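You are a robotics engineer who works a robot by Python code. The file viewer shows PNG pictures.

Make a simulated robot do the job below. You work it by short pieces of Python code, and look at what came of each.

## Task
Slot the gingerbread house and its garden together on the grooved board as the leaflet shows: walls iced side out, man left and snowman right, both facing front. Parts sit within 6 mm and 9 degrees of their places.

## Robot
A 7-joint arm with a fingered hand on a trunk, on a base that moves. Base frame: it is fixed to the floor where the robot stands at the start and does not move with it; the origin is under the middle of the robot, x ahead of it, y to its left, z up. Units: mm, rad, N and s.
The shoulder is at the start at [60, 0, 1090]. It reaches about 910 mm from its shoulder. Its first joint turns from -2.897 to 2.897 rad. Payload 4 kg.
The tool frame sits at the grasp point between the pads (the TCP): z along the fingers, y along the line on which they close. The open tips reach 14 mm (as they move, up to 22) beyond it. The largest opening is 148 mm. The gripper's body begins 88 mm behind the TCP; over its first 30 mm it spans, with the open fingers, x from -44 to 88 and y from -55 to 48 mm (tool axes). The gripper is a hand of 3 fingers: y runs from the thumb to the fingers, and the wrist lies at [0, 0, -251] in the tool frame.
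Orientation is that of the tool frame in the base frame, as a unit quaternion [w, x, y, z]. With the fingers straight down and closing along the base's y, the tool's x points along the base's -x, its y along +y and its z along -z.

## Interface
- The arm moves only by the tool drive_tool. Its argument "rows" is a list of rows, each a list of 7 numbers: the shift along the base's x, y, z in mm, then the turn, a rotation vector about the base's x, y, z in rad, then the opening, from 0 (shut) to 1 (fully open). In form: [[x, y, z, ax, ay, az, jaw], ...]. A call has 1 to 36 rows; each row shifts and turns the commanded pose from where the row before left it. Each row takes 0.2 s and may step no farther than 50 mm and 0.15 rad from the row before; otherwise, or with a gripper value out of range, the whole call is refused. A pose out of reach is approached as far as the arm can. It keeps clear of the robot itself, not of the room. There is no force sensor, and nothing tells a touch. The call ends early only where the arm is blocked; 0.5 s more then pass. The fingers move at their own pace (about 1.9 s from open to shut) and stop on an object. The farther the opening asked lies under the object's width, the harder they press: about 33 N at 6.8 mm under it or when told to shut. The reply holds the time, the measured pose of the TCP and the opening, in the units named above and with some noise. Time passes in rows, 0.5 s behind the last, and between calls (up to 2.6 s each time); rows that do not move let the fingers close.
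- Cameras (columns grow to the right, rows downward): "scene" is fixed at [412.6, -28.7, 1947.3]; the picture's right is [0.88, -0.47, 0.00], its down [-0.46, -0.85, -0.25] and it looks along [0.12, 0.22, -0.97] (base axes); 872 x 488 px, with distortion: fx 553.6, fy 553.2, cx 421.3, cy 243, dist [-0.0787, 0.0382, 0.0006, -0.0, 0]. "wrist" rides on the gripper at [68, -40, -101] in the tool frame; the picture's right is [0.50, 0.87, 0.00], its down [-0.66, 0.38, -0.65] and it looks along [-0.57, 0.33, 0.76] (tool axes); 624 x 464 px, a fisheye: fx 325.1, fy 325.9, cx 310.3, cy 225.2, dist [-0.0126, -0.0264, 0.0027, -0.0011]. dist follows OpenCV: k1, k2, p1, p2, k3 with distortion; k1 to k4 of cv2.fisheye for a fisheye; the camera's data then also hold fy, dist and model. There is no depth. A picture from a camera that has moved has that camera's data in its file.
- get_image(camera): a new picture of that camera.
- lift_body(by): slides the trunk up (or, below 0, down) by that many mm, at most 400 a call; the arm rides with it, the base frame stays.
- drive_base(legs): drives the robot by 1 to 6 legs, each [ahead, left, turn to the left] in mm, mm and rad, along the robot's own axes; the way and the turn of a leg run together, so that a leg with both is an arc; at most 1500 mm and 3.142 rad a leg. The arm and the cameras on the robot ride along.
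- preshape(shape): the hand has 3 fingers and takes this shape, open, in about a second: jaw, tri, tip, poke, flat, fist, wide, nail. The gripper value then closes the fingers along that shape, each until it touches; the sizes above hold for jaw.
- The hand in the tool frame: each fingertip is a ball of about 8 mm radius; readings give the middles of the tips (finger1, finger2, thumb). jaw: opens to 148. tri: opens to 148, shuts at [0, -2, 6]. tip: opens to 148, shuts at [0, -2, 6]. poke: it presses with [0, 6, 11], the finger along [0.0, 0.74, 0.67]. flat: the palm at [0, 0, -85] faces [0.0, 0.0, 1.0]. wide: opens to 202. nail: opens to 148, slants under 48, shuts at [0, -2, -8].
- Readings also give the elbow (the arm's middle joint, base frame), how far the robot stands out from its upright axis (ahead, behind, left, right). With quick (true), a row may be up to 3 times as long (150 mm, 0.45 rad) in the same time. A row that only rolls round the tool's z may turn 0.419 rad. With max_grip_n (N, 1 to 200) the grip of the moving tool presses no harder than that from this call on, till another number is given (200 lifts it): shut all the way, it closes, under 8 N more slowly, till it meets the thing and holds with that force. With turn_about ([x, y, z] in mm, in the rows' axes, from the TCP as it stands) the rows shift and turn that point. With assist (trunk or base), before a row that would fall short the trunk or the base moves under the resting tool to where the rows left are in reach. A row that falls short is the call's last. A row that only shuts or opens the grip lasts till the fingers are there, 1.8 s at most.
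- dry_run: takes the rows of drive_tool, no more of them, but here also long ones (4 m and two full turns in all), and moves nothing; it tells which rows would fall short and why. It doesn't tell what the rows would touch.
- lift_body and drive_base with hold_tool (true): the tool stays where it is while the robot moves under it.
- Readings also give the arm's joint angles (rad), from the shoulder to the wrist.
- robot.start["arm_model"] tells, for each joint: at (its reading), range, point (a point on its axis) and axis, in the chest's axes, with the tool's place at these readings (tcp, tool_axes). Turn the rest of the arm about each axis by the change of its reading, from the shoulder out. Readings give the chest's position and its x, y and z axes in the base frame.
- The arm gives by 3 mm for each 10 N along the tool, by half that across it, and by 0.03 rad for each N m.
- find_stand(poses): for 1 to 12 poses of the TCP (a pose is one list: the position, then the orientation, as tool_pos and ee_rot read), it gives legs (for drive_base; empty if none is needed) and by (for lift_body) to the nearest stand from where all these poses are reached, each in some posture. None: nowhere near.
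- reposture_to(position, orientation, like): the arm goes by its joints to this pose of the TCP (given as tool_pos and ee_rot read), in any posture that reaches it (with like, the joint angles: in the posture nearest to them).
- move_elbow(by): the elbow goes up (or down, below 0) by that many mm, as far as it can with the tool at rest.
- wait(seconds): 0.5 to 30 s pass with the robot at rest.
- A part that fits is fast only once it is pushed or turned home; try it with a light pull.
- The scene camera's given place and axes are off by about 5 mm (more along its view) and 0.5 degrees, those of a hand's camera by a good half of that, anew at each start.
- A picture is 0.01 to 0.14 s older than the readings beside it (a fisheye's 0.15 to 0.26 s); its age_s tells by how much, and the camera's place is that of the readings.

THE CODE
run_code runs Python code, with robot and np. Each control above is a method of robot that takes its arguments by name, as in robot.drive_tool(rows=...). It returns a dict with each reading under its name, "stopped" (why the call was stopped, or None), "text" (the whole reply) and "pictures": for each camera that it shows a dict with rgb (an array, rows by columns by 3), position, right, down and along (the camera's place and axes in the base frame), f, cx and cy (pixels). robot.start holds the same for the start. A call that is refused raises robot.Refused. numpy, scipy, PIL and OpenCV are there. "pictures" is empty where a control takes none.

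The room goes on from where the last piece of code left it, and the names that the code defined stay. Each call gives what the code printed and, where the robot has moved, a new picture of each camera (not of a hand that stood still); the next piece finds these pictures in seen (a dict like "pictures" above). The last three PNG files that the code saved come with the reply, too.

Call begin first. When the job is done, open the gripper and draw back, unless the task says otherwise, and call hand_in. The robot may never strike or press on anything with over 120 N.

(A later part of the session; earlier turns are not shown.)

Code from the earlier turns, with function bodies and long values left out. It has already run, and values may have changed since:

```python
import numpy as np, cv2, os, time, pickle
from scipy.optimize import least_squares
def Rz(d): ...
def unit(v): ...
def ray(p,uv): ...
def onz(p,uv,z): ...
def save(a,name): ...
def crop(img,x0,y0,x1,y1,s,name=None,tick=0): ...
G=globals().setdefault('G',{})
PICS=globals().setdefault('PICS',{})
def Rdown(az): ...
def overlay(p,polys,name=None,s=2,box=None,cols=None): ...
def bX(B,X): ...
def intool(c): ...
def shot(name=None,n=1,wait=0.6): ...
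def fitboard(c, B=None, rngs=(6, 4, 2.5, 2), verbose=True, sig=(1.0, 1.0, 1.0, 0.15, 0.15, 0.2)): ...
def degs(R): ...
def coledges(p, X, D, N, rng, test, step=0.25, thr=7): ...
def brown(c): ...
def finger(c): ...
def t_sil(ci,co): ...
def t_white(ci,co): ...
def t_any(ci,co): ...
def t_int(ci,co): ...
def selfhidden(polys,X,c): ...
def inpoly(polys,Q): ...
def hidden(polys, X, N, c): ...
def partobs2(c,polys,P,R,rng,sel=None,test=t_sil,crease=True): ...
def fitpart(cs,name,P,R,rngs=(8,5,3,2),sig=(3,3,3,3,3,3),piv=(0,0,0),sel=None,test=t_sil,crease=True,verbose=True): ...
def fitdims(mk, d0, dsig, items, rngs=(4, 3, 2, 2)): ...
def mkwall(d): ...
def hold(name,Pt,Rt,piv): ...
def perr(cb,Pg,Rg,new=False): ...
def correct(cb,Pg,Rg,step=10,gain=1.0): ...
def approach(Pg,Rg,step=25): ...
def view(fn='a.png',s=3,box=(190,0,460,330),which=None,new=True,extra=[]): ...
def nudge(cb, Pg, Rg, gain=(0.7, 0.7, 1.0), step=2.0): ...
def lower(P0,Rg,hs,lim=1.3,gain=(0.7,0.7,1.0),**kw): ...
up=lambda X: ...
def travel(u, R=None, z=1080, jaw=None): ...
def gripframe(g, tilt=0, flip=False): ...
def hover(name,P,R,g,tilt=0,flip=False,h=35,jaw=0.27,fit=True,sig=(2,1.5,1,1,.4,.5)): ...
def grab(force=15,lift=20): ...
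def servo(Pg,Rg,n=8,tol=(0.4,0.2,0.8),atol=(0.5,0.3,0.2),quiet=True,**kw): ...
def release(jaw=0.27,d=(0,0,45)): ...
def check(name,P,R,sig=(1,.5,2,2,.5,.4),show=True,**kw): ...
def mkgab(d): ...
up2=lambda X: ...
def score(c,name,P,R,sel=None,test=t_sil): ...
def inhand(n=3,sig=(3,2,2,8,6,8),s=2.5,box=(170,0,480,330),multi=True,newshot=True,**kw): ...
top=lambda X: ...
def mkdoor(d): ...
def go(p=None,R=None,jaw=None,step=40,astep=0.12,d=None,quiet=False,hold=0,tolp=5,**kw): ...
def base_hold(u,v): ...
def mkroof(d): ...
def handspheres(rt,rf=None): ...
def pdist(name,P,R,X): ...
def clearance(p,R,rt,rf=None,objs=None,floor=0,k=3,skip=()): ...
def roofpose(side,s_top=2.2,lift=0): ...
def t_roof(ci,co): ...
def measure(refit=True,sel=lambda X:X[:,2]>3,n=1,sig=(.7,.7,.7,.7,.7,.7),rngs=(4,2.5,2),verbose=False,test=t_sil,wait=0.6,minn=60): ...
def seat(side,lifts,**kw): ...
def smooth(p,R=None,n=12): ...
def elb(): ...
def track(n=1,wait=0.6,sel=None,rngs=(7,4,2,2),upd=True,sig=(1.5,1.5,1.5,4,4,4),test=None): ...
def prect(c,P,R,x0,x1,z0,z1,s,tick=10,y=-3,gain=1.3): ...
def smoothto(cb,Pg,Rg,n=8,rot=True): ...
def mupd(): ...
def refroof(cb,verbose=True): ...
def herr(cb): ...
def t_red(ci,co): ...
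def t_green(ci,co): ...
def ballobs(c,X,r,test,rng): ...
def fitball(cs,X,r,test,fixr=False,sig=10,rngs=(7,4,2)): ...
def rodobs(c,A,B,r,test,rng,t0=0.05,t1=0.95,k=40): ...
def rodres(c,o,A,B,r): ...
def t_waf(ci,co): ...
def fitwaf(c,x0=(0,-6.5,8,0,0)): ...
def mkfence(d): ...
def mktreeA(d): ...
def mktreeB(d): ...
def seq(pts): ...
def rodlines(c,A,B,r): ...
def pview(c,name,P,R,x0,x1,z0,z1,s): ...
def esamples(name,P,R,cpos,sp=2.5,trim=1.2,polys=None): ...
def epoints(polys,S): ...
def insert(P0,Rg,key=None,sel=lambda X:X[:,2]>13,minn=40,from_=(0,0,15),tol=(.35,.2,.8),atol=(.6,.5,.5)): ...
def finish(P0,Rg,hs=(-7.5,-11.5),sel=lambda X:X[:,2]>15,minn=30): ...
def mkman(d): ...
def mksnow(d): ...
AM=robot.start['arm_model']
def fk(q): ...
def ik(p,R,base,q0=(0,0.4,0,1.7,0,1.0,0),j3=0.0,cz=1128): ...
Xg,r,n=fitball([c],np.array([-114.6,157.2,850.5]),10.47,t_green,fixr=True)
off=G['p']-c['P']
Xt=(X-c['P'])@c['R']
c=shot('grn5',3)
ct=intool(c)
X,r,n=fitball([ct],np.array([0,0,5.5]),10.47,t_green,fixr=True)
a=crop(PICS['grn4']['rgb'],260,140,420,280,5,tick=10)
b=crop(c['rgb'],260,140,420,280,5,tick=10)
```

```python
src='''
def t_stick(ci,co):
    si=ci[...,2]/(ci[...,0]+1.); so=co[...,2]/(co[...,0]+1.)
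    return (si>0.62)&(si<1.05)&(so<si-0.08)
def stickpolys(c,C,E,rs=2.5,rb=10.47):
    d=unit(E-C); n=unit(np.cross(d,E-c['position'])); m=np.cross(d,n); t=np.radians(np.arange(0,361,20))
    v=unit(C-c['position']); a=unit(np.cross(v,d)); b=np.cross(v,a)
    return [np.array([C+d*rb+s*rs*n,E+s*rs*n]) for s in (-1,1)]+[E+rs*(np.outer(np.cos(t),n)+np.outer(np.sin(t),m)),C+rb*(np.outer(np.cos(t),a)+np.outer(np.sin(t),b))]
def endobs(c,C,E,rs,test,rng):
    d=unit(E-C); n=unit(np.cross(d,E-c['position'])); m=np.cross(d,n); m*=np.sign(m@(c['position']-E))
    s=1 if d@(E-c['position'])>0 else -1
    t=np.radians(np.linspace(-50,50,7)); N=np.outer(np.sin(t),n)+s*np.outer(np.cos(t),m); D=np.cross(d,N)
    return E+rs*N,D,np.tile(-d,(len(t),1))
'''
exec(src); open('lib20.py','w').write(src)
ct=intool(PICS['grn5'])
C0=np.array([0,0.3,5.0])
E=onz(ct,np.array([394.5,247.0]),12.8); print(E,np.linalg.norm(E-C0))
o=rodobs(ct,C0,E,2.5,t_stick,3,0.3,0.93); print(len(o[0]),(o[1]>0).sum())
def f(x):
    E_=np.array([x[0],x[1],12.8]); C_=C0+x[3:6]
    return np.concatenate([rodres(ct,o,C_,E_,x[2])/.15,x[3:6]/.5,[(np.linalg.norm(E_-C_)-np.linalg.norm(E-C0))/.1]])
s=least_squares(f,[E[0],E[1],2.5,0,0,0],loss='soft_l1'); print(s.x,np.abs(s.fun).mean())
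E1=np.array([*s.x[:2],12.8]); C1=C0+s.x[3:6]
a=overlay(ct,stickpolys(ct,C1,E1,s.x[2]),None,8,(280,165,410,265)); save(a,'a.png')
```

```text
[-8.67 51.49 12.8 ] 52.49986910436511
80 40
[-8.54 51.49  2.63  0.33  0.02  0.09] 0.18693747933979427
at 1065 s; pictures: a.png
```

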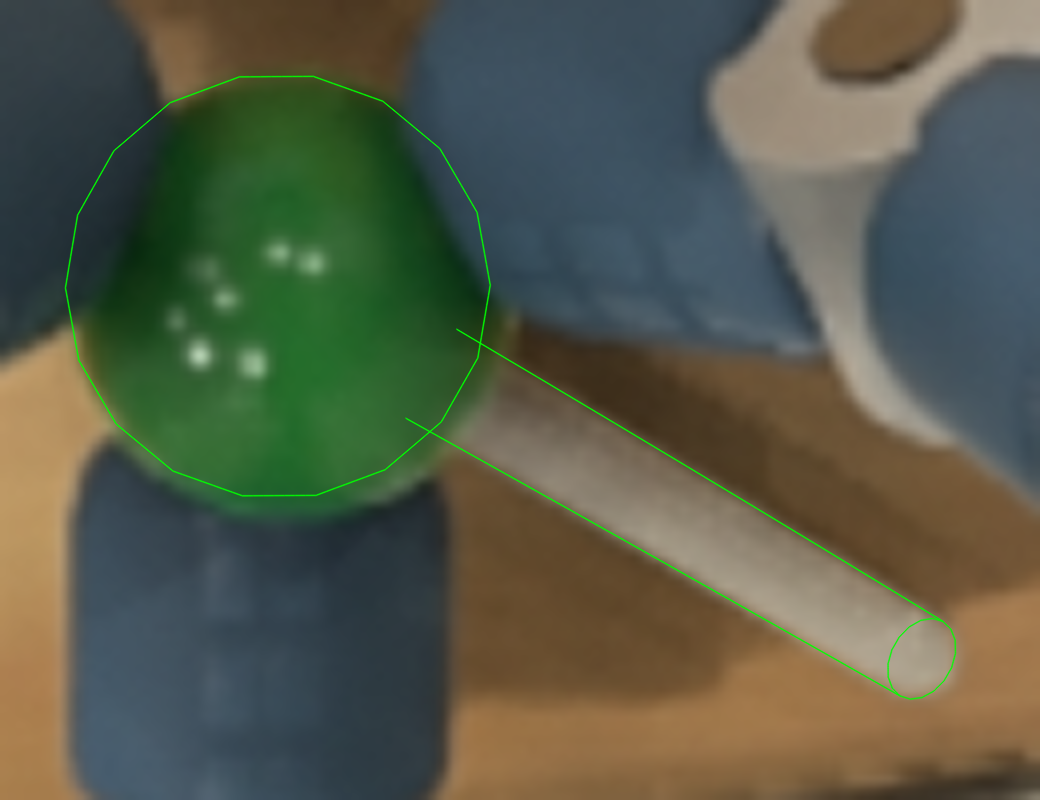

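```python
LC=np.array([-0.2,0.9,4.3]); LE=np.array([-8.6,51.7,12.8]); Ld=unit(LE-LC); print(Ld,np.linalg.norm(LE-LC))
def Rstick(d,head):
    # tool orientation with the stick d (tool axes) straight down and the fingers pointing to heading 'head'
    a=unit(np.array([0,0,1.])-d*d[2]); Mt=np.array([d,a,np.cross(d,a)]).T
    h=np.array([np.cos(np.radians(head)),np.sin(np.radians(head)),0]); dn=np.array([0,0,-1.]); Mw=np.array([dn,h,np.cross(dn,h)]).T
    return Mw@Mt.T
print([np.round(r,2) for r in AM['range']])
HG=bX(G['B'],[27,-108.1,0]); HR=bX(G['B'],[-27,-108.1,0]); print(HG,HR)
for head in (90,75,60,45):
    R=Rstick(Ld,head); p=HG-R@LE
    for base in ((-121,-700),(0,-700),(100,-700),(200,-700),(100,-760)):
        q,cst=ik(p,R,base); print(head,base,q,cst)
```

```text
[-0.16  0.97  0.16] 52.18668412535903
[array([-2.86,  2.86]), array([-1.47,  2.06]), array([-2.57,  2.57]), array([0.03, 2.57]), array([-2.86,  2.86]), array([-2.01,  2.01]), array([-3.,  3.])]
[ 109.61 -136.86  859.51] [  55.62 -135.98  859.51]
90 (-121, -700) [ 0.74  1.01  0.    2.13 -0.74 -1.41  2.98] 0.0
90 (0, -700) [ 0.41  1.   -0.    2.34 -0.4  -1.59  2.9 ] 0.0
90 (100, -700) [ 0.04  1.01 -0.    2.4  -0.04 -1.68  2.97] 0.0
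90 (200, -700) [-0.34  1.01 -0.    2.36  0.34 -1.62  3.05] 0.0
90 (100, -760) [ 0.03  1.    0.    2.23 -0.03 -1.49  2.98] 0.0
75 (-121, -700) [ 0.57  1.    0.    2.24 -0.3  -1.5   2.95] 0.0
75 (0, -700) [ 0.17  1.01 -0.    2.37  0.09 -1.64  3.  ] 0.0
75 (100, -700) [-0.21  1.01  0.    2.36 -2.68  1.61 -0.06] 0.0
75 (200, -700) [-0.54  1.   -0.    2.25 -2.35  1.49 -0.08] 0.0
75 (100, -760) [-0.17  1.   -0.    2.19 -2.71  1.45 -0.14] 0.0
60 (-121, -700) [ 0.35  1.    0.    2.25  0.17 -1.51  3.  ] 0.0
60 (0, -700) [-0.06  1.   -0.    2.31 -2.57  1.55 -0.07] 0.0
60 (100, -700) [-0.39  1.   -0.    2.24 -2.24  1.47 -0.09] 0.0
60 (200, -700) [-0.65  1.01  0.    2.08 -1.96  1.39 -0.21] 0.0
60 (100, -760) [-0.32  1.02 -0.    2.06 -2.28  1.36 -0.22] 0.0
45 (-121, -700) [ 0.16  1.    0.    2.17 -2.52  1.43 -0.15] 0.0
45 (0, -700) [-0.21  1.    0.    2.16 -2.15  1.42 -0.14] 0.0
45 (100, -700) [-0.48  1.02  0.    2.05 -1.87  1.39 -0.24] 0.0
45 (200, -700) [-0.69  1.06  0.    1.85 -1.63  1.39 -0.4 ] 0.0
45 (100, -760) [-0.41  1.06  0.    1.85 -1.9   1.33 -0.38] 0.0
at 1065 s; pictures: none, as the robot has not moved
```

```python
def lolli(n=2,name=None,show=True):
    c=shot(name,n); G['c']=c; ct=intool(c); C,E=G['LC'],G['LE']
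    o=rodobs(ct,C,E,2.55,t_stick,4,0.3,0.93)
    if len(o[0])>10:
        d=unit(E-C); nn=unit(np.cross(d,E-ct['position']))
        s=least_squares(lambda x:np.concatenate([rodres(ct,o,C+nn*x[0],E+nn*x[1],2.6)/.15,[x[0]/.7]]),[0,0],loss='soft_l1'); print('stick n',len(o[0]),'shift',s.x,'w',c['w'])
    else: print('stick edges',len(o[0]),'w',c['w'])
    if show: save(overlay(ct,stickpolys(ct,C,E,2.5,11),None,5,(260,150,440,290)),'a.png')
    return c
G['LC'],G['LE']=LC,LE
lolli(show=False)
smooth([-135,-95,885],Rdown(165),n=16)
lolli(show=False)
base_hold(20,-700)
c=lolli()
```

```text
stick n 80 shift [0.8  0.05] w 17.2
stick n 80 shift [0.74 0.99] w 17.1
base (array([  18.68, -701.82]), np.float64(0.021918008263558237)) [-136.48  -91.65  885.5 ]
stick n 80 shift [0.31 0.95] w 17.3
at 1078 s; pictures: scene, wrist, a.png
```

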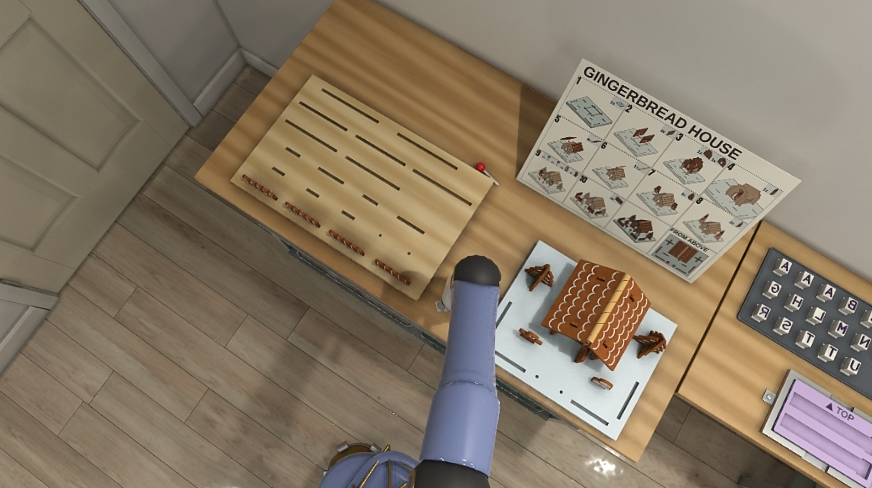

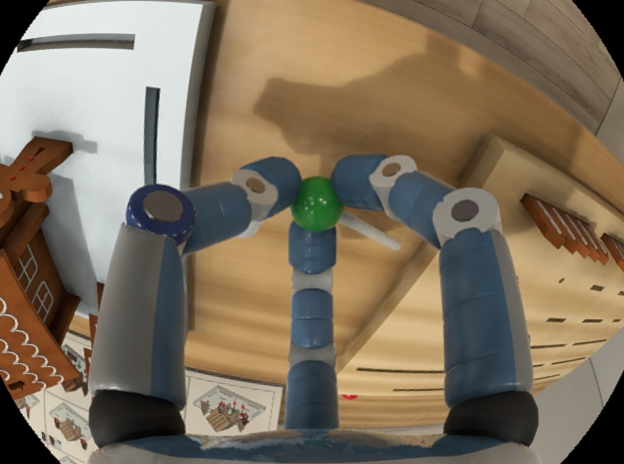

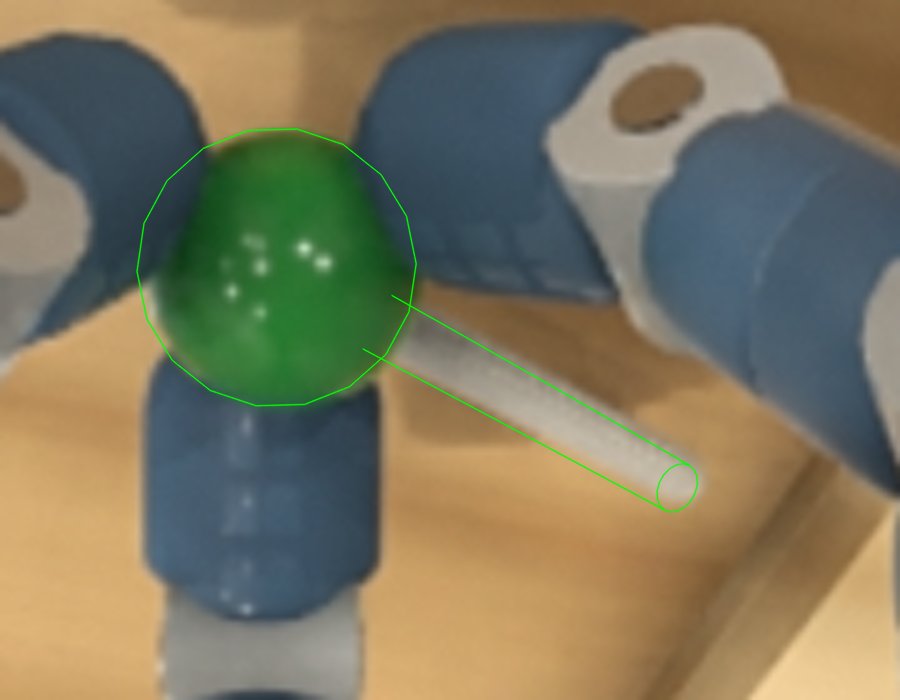

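```python
R1=Rdown(195); R2=Rstick(Ld,15); R3=Rstick(Ld,55)
for p,R in (([-125,-105,930],R1),([-100,-115,965],R2),([-20,-150,945],R3)): print(ik(p,R,(19,-702)))
smooth([-125,-105,930],R1,n=8)
smooth([-100,-115,965],R2,n=20)
print(G['r']['joints'] if 'joints' in G['r'] else G['r'].keys(), elb())
c=lolli()
```

```text
(array([-0.26,  0.81,  0.  ,  1.36,  0.  ,  0.97, -1.57]), np.float64(0.0))
(array([-0.66,  1.23, -0.  ,  1.12, -1.17,  1.73, -0.89]), np.float64(0.0))
(array([-0.56,  0.91,  0.  ,  2.18, -1.96,  1.39, -0.21]), np.float64(0.0))
dict_keys(['stopped', 'text', 'clock', 'tool_pos', 'ee_rot', 'grip_width', 'shape', 'fingertips', 'joint angles', 'elbow', "joints allow a turn about the tool's z of", 'trunk travel left (down, up)', 'robot x, y, heading', 'stands out', 'chest position', 'chest axes', 'pictures']) [-202.75 -399.83 1205.5 ]
stick edges 5 w 17.0
at 1085 s; pictures: scene, wrist, a.png
```

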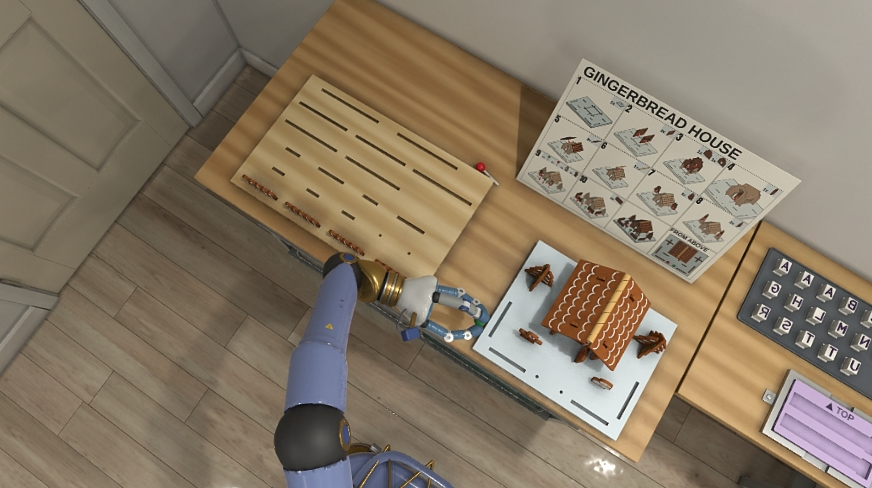

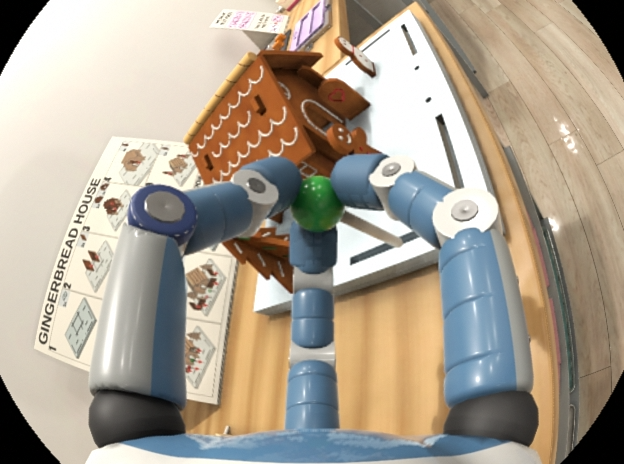

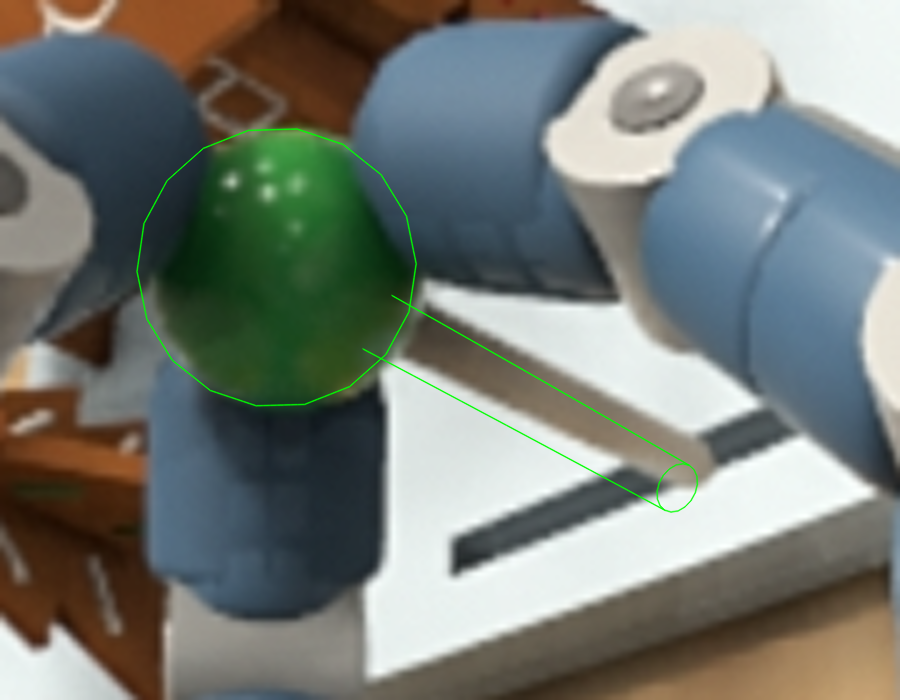

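```python
def onsphere(ct,uv,C,L):
    r=ray(ct,np.array(uv,float))[0]; o=ct['position']-C; b=o@r; t=-b+np.sqrt(b*b-(o@o-L*L)); return ct['position']+r*t
ct=intool(c); LC=np.array([-0.6,1.3,4.3]); LE=onsphere(ct,(398.7,242.2),LC,52.2); Ld=unit(LE-LC); print(LE,Ld); G['LC'],G['LE']=LC,LE
R3=Rstick(Ld,55)
smooth([0,-145,945],Rstick(Ld,45),n=12)
smooth(HG+[0,0,10]-R3@LE,R3,n=12)
print(G['r']['joint angles'],elb())
c=shot('grn6',3); cb=fitboard(c); G['cb']=cb
hexp=lambda h:np.array([[h[0]+3.3*np.cos(a),h[1]+3.3*np.sin(a),0] for a in np.radians(np.arange(0,361,60))])
print('tip in B',cb['P']+cb['R']@LE)
a=overlay(cb,stickpolys(cb,cb['P']+cb['R']@LC,cb['P']+cb['R']@LE,2.5,11)+[hexp((27,-108.1)),hexp((-27,-108.1))],None,5,(270,160,450,310)); b=crop(c['rgb'],270,160,450,310,5,tick=10); save(np.hstack([a,b]),'a.png')
```

```text
[-5.95 52.28 14.14] [-0.1   0.98  0.19]
[-0.679, 1.065, -0.501, 2.274, -2.264, 1.103, 0.279] [-164.77 -388.63 1265.9 ]
board n 212 in 210 med 0.06 x [-0.58 -0.51  0.12 -0.17 -0.09 -0.08] sd [0.33 0.08 0.13]
tip in B [  27.27 -109.2     8.14]
at 1091 s; pictures: scene, wrist, a.png
```

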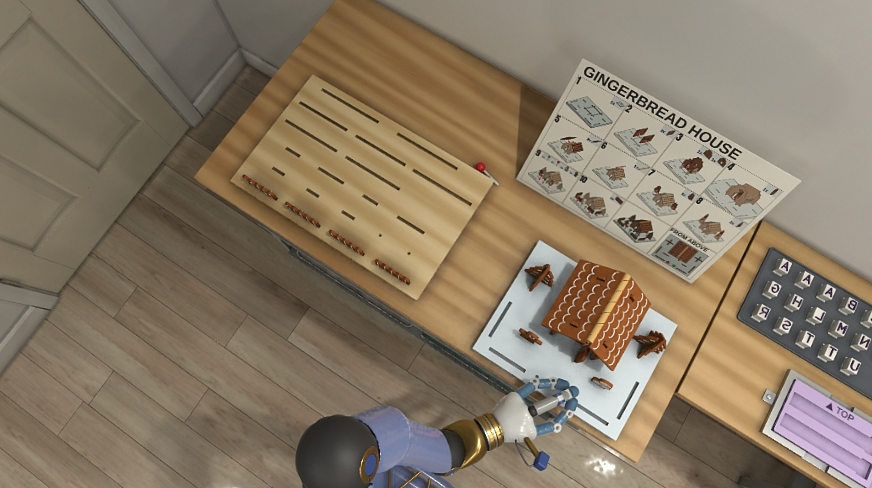

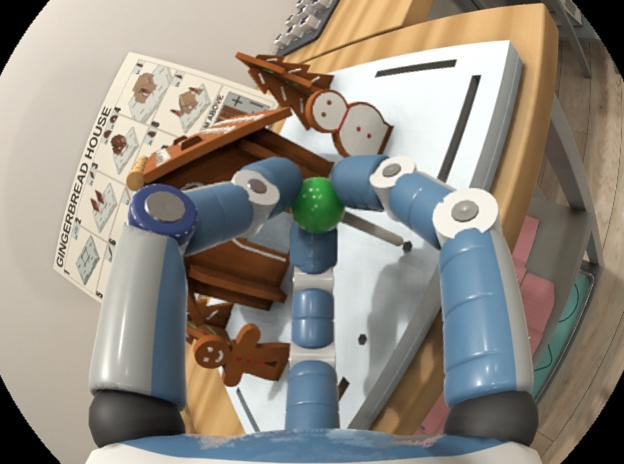

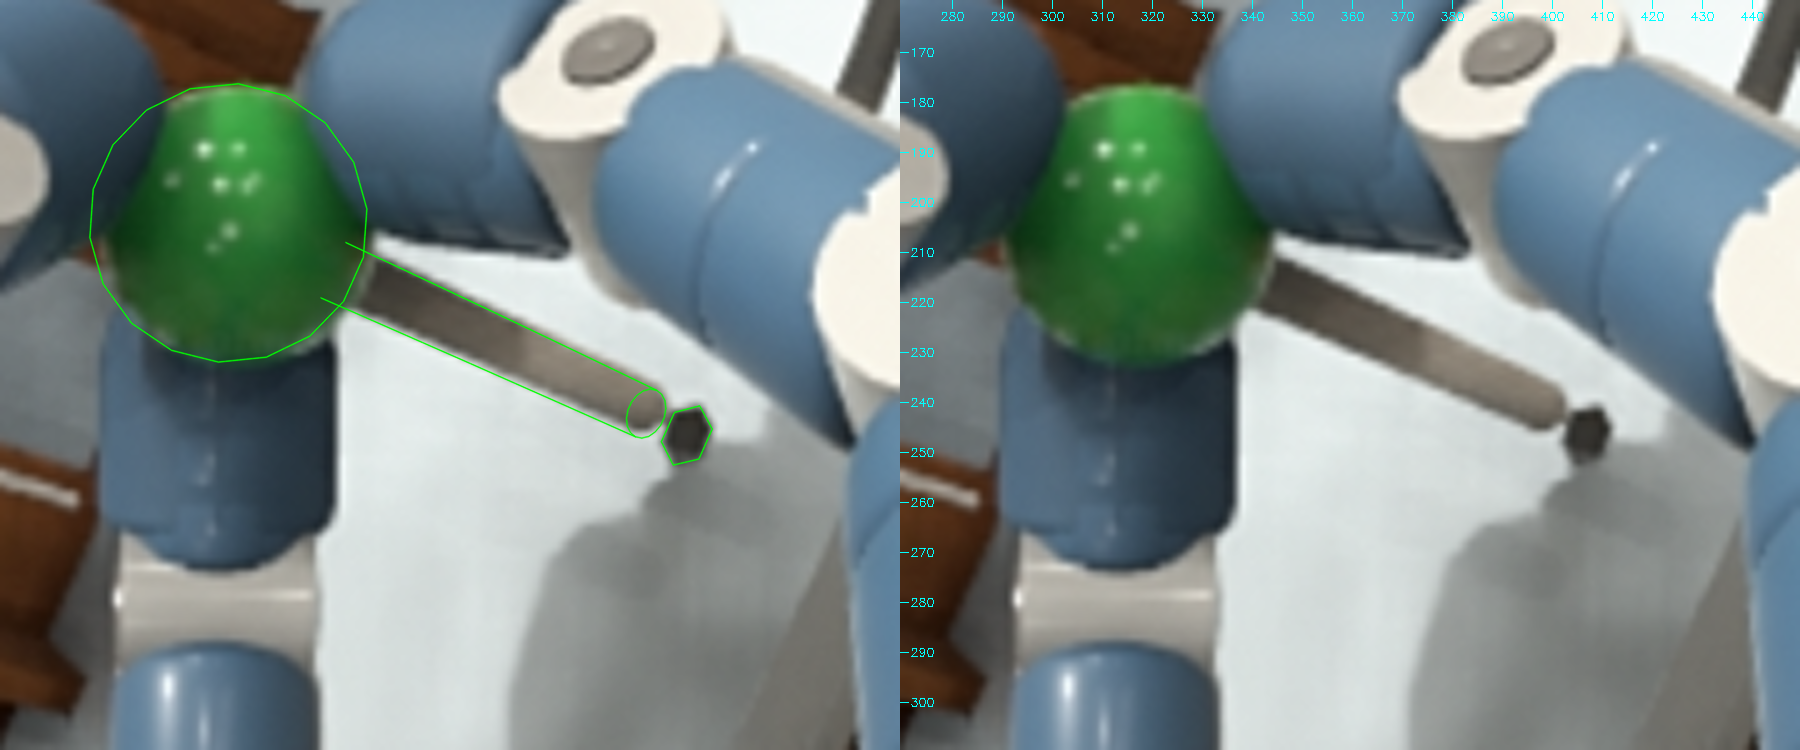

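```python
def t_stickw(ci,co): return (ci[...,0]>1.05*ci[...,2])&(ci[...,0]<1.5*ci[...,2])&(co[...,2]>0.93*co[...,0])&(co[...,2]<1.15*co[...,0])
def lmeas(hole,n=1,t1=0.9,show=True):
    c=shot(None,n); G['c']=c; ct=intool(c); cb=fitboard(c,verbose=False); G['cb']=cb; C,E=G['LC'],G['LE']
    o=rodobs(ct,C,E,2.55,t_stickw,4,0.3,t1); x=[0,0]; d=unit(E-C); nn=unit(np.cross(d,E-ct['position']))
    if len(o[0])>10: x=least_squares(lambda x:np.concatenate([rodres(ct,o,C+nn*x[0],E+nn*x[1],2.5)/.15,[x[0]/.7]]),[0,0],loss='soft_l1').x
    C2,E2=C+nn*x[0],E+nn*x[1]; CB,EB=cb['P']+cb['R']@C2,cb['P']+cb['R']@E2
    print('t',G['r']['clock'],'n',len(o[0]),cb['nin'],'shift',np.round(x,2),'tip',EB-[*hole,0],'ball',CB-[*hole,0],'w',c['w'])
    if show:
        a=overlay(cb,stickpolys(cb,CB,EB,2.5,11)+[hexp(hole)],None,5,(270,160,450,310)); b=crop(c['rgb'],270,160,450,310,5,tick=10); save(np.hstack([a,b]),'a.png')
    return EB-[*hole,0],CB-[*hole,0]
def lmove(e,z,step=2.5): go(d=Rz(G['B'][3])@(np.array([0,0,z])-e),step=step,quiet=True)
hole=(27,-108.1)
G['LE']=onsphere(intool(c),(398.2,241.2),LC,52.3); print(G['LE'])
e,_=lmeas(hole,show=False); lmove(e,4.5)
e,_=lmeas(hole,show=False); lmove(e,2.5)
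e,_=lmeas(hole,2)
```

```text
[-6.04 52.22 14.9 ]
t 1091.8 n 80 208 shift [0.11 0.1 ] tip [ 0.78 -0.37  8.04] ball [ 0.44 -0.99 60.33] w 17.2
t 1093.3 n 80 207 shift [0.08 0.2 ] tip [ 0.55 -0.13  4.74] ball [ 0.06 -0.76 57.03] w 17.2
t 1094.6 n 80 202 shift [0.09 0.42] tip [ 0.59 -0.05  2.5 ] ball [-0.12 -0.66 54.79] w 17.2
at 1095 s; pictures: scene, wrist, a.png
```

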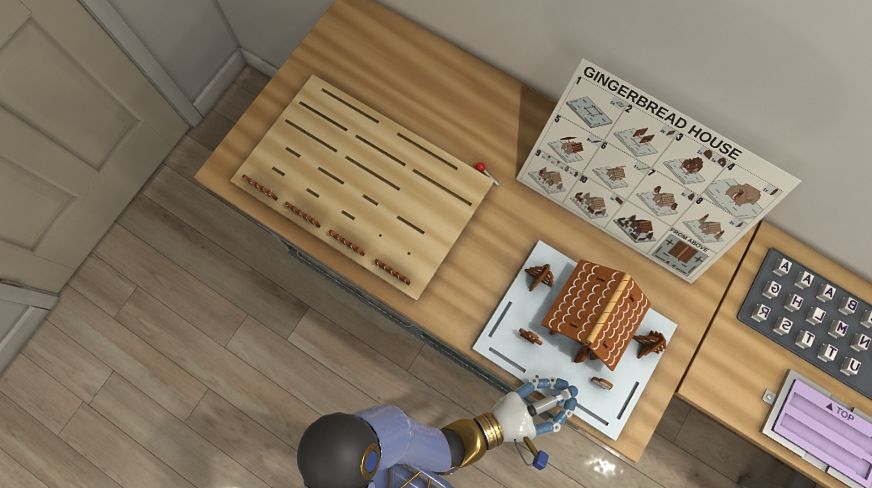

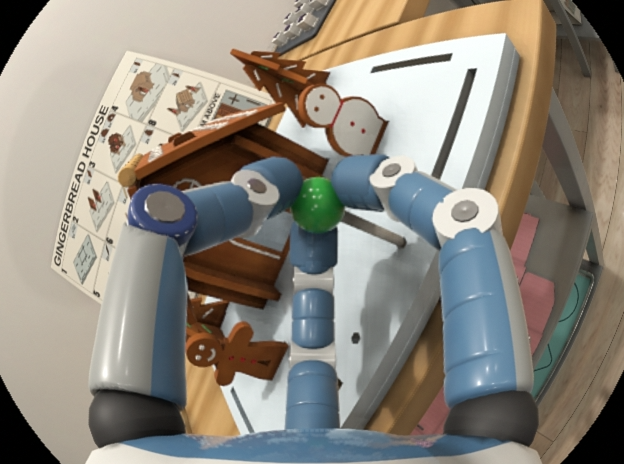

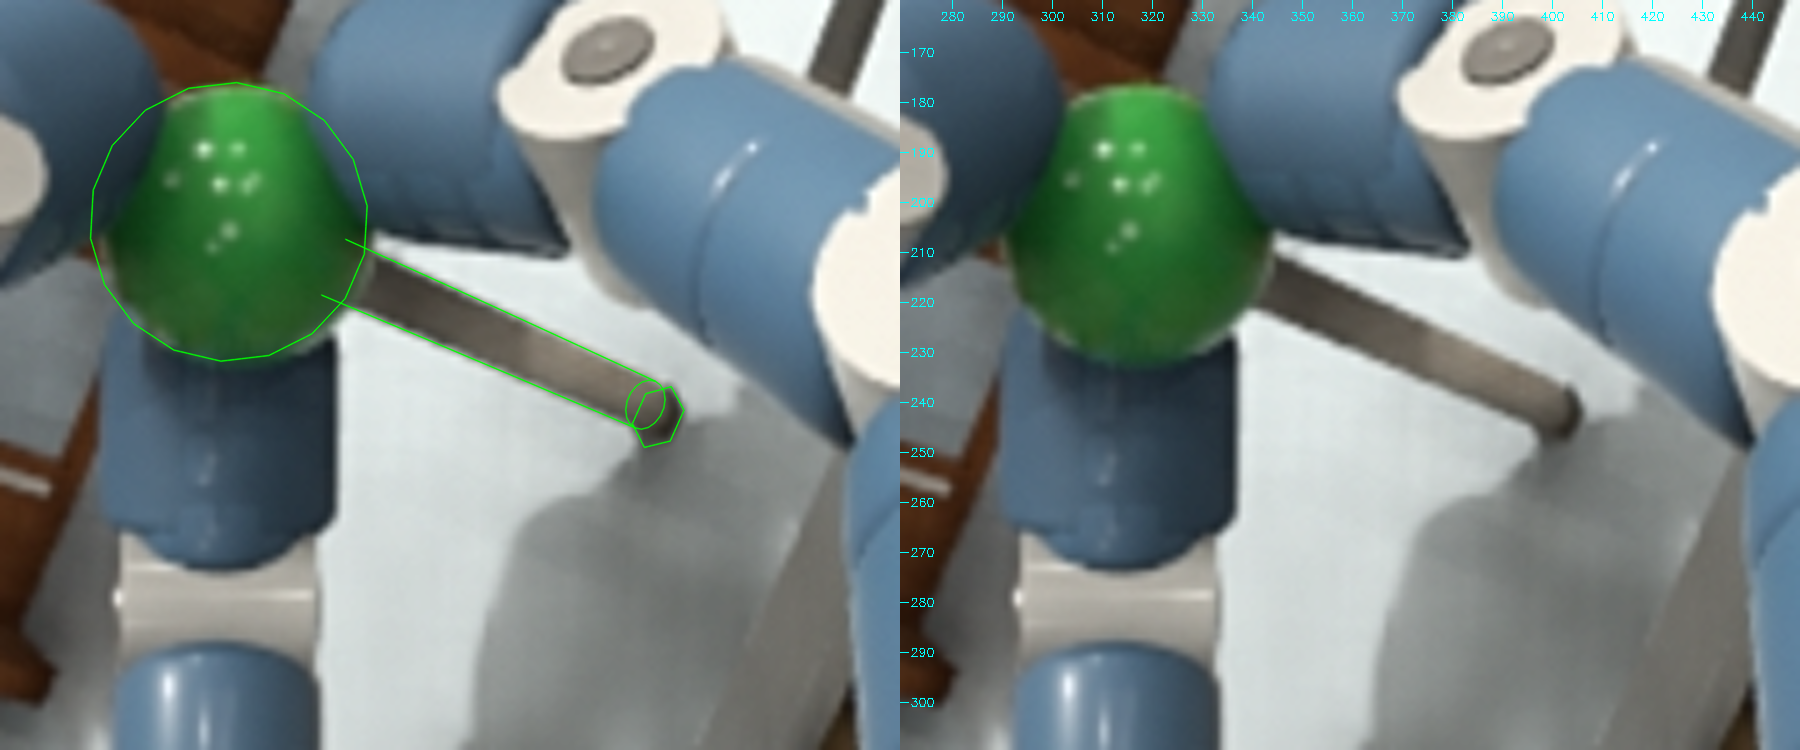

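```python
lmove(e,0); e,_=lmeas(hole,show=False,t1=.85)
lmove(e,-2.5); e,_=lmeas(hole,2,t1=.8)
print(G['c']['tips'])
```

```text
t 1096.1 n 80 192 shift [0.11 0.5 ] tip [-0.36 -0.5   0.55] ball [-1.14 -1.14 52.84] w 17.2
t 1097.6 n 80 209 shift [0.08 0.64] tip [-0.5  -0.27 -2.82] ball [-1.48 -0.9  49.47] w 16.4
[[ 13.6   9.    5.5]
 [-13.1   8.3   4.8]
 [  0.3 -12.4   5.3]]
at 1098 s; pictures: scene, wrist, a.png
```

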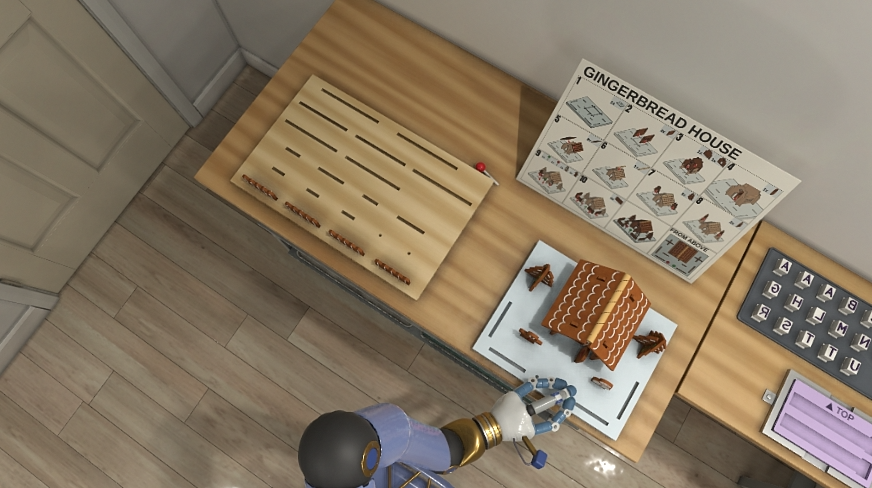

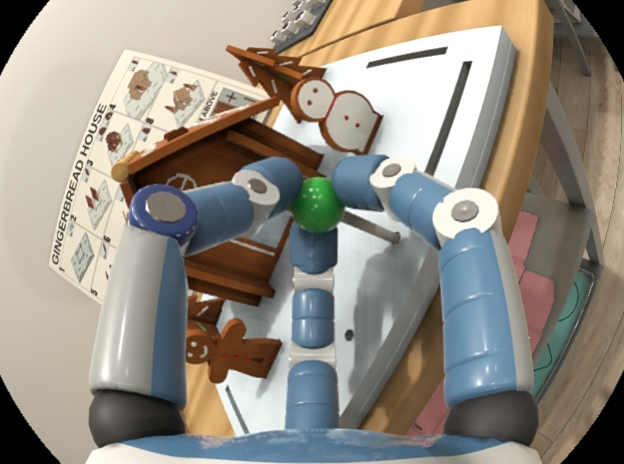

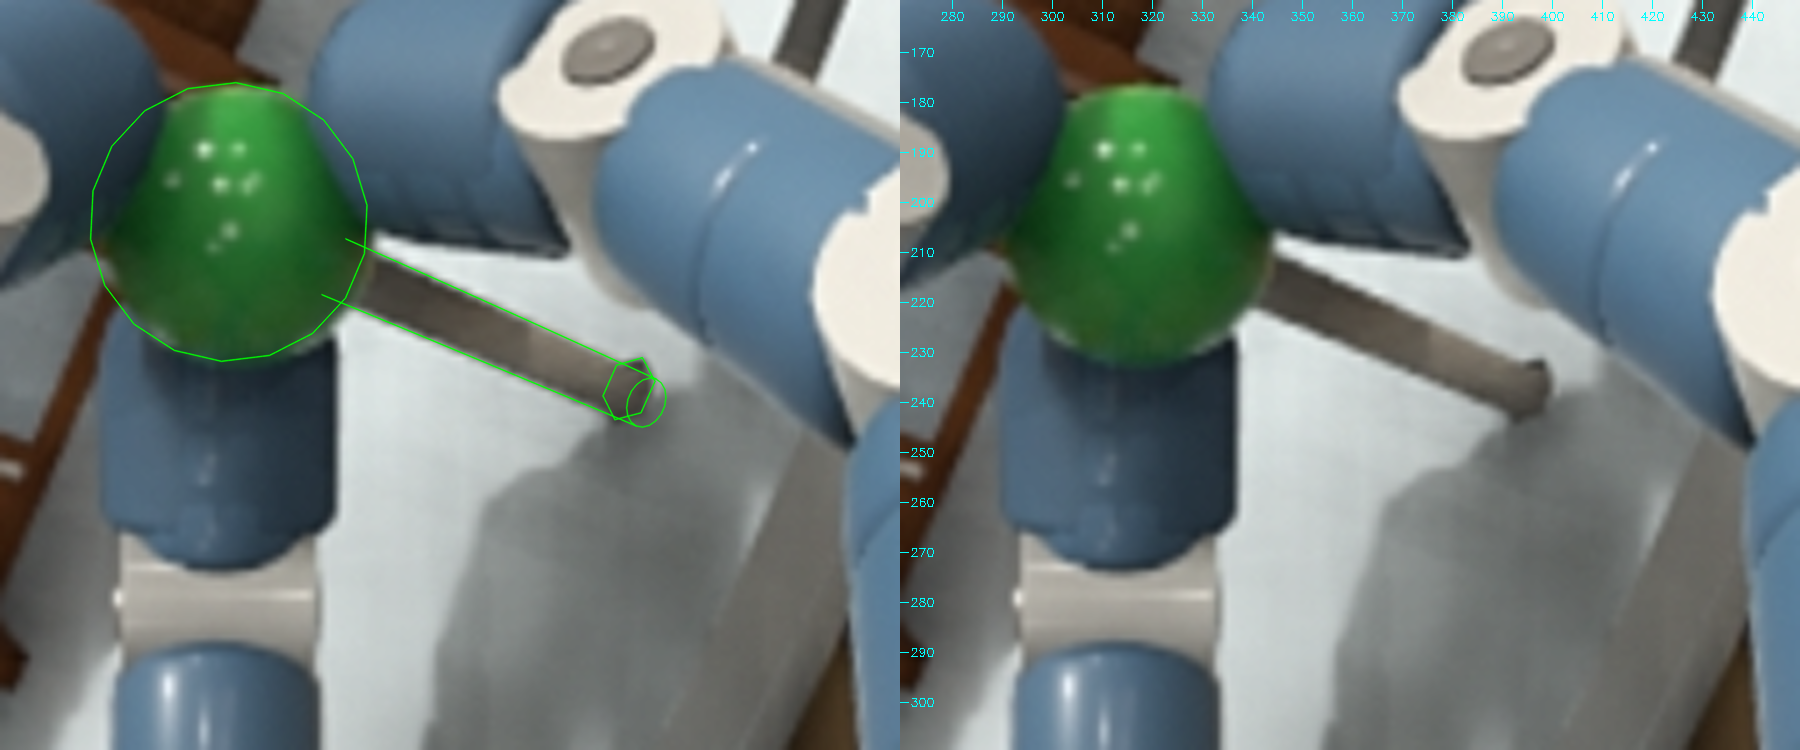

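```python
def lmove2(e,b,z): 
    m=(e+b)/2; go(d=Rz(G['B'][3])@np.array([-m[0]*.7,-m[1]*.7,z-e[2]]),step=2.5,quiet=True)
b=_
lmove2(e,b,-6); e,b=lmeas(hole,show=False,t1=.72)
lmove2(e,b,-9); e,b=lmeas(hole,2,t1=.68)
print(G['c']['tips'],G['c']['P']-G['p'])
```

```text
t 1099.1 n 80 204 shift [0.1  0.51] tip [ 0.24  0.58 -5.91] ball [-0.54 -0.06 46.38] w 16.4
t 1100.6 n 80 209 shift [0.11 0.49] tip [ 0.2   0.35 -9.21] ball [-0.57 -0.29 43.08] w 16.5
[[ 13.6   9.    5.5]
 [-13.1   8.3   4.8]
 [  0.3 -12.4   5.3]] [-0.26 -1.55 -1.06]
at 1101 s; pictures: scene, wrist, a.png
```

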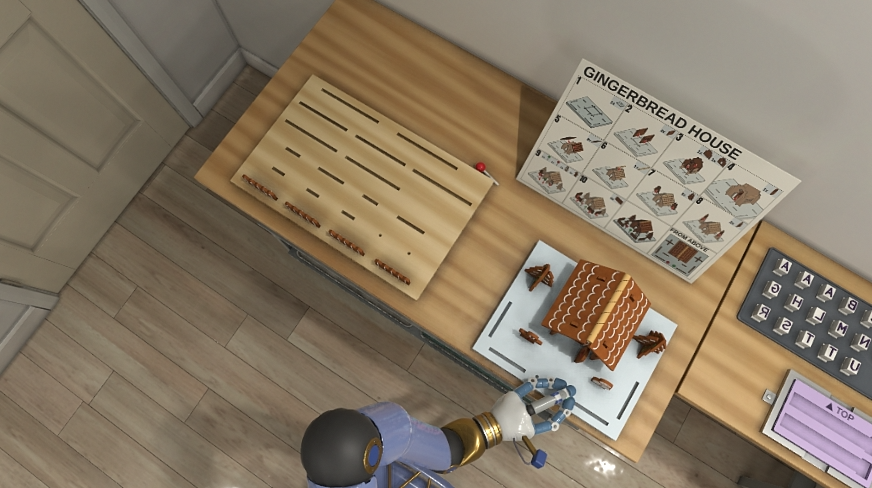

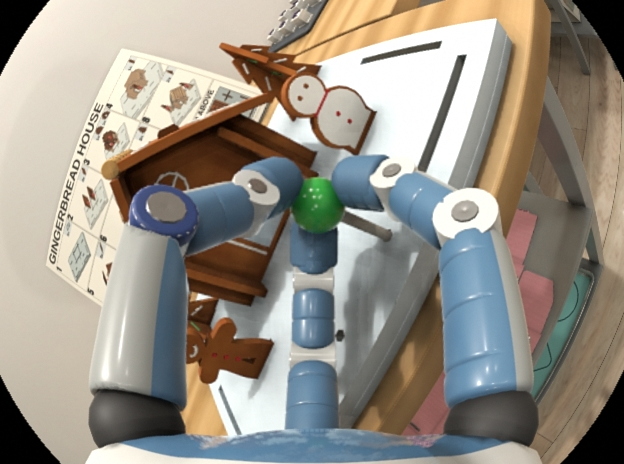

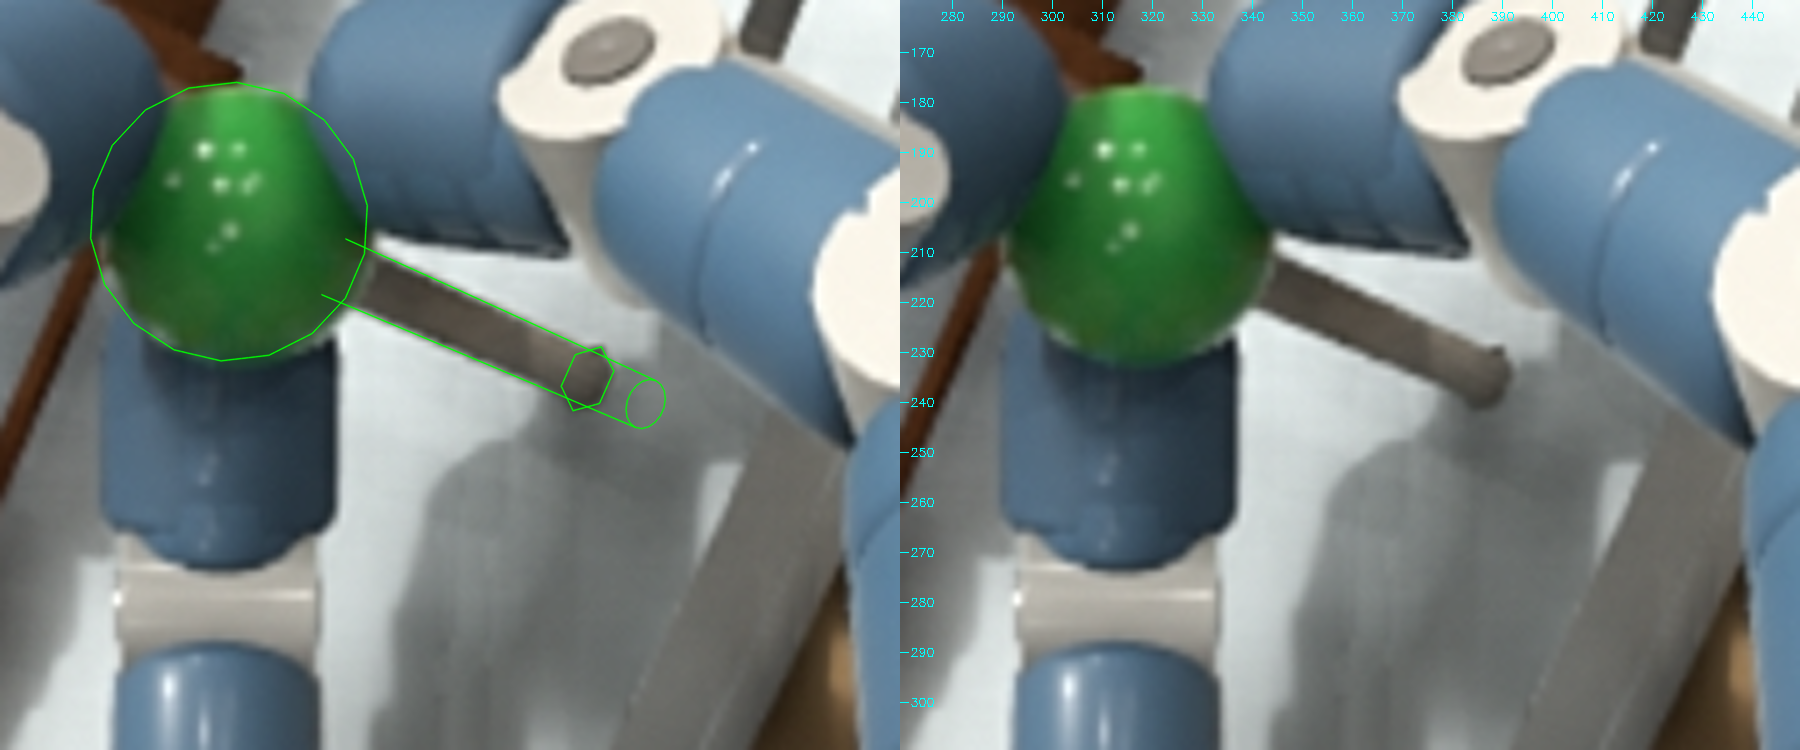

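```python
c0=G['c']
lmove2(e,b,-11.2); e,b=lmeas(hole,2,t1=.66)
print(G['c']['tips'],G['c']['P']-G['p'])
save(np.hstack([crop(k['rgb'],280,165,410,260,7,tick=10) for k in (c0,G['c'])]),'b.png')
```

```text
t 1101.9 n 80 202 shift [0.13 0.47] tip [  0.15   0.44 -10.32] ball [-0.57 -0.23 41.97] w 16.8
[[ 13.6   9.    5.5]
 [-13.1   8.3   4.8]
 [ -0.3 -13.6   4.7]] [-0.38 -0.52 -0.27]
at 1102 s; pictures: scene, wrist, a.png, b.png
```

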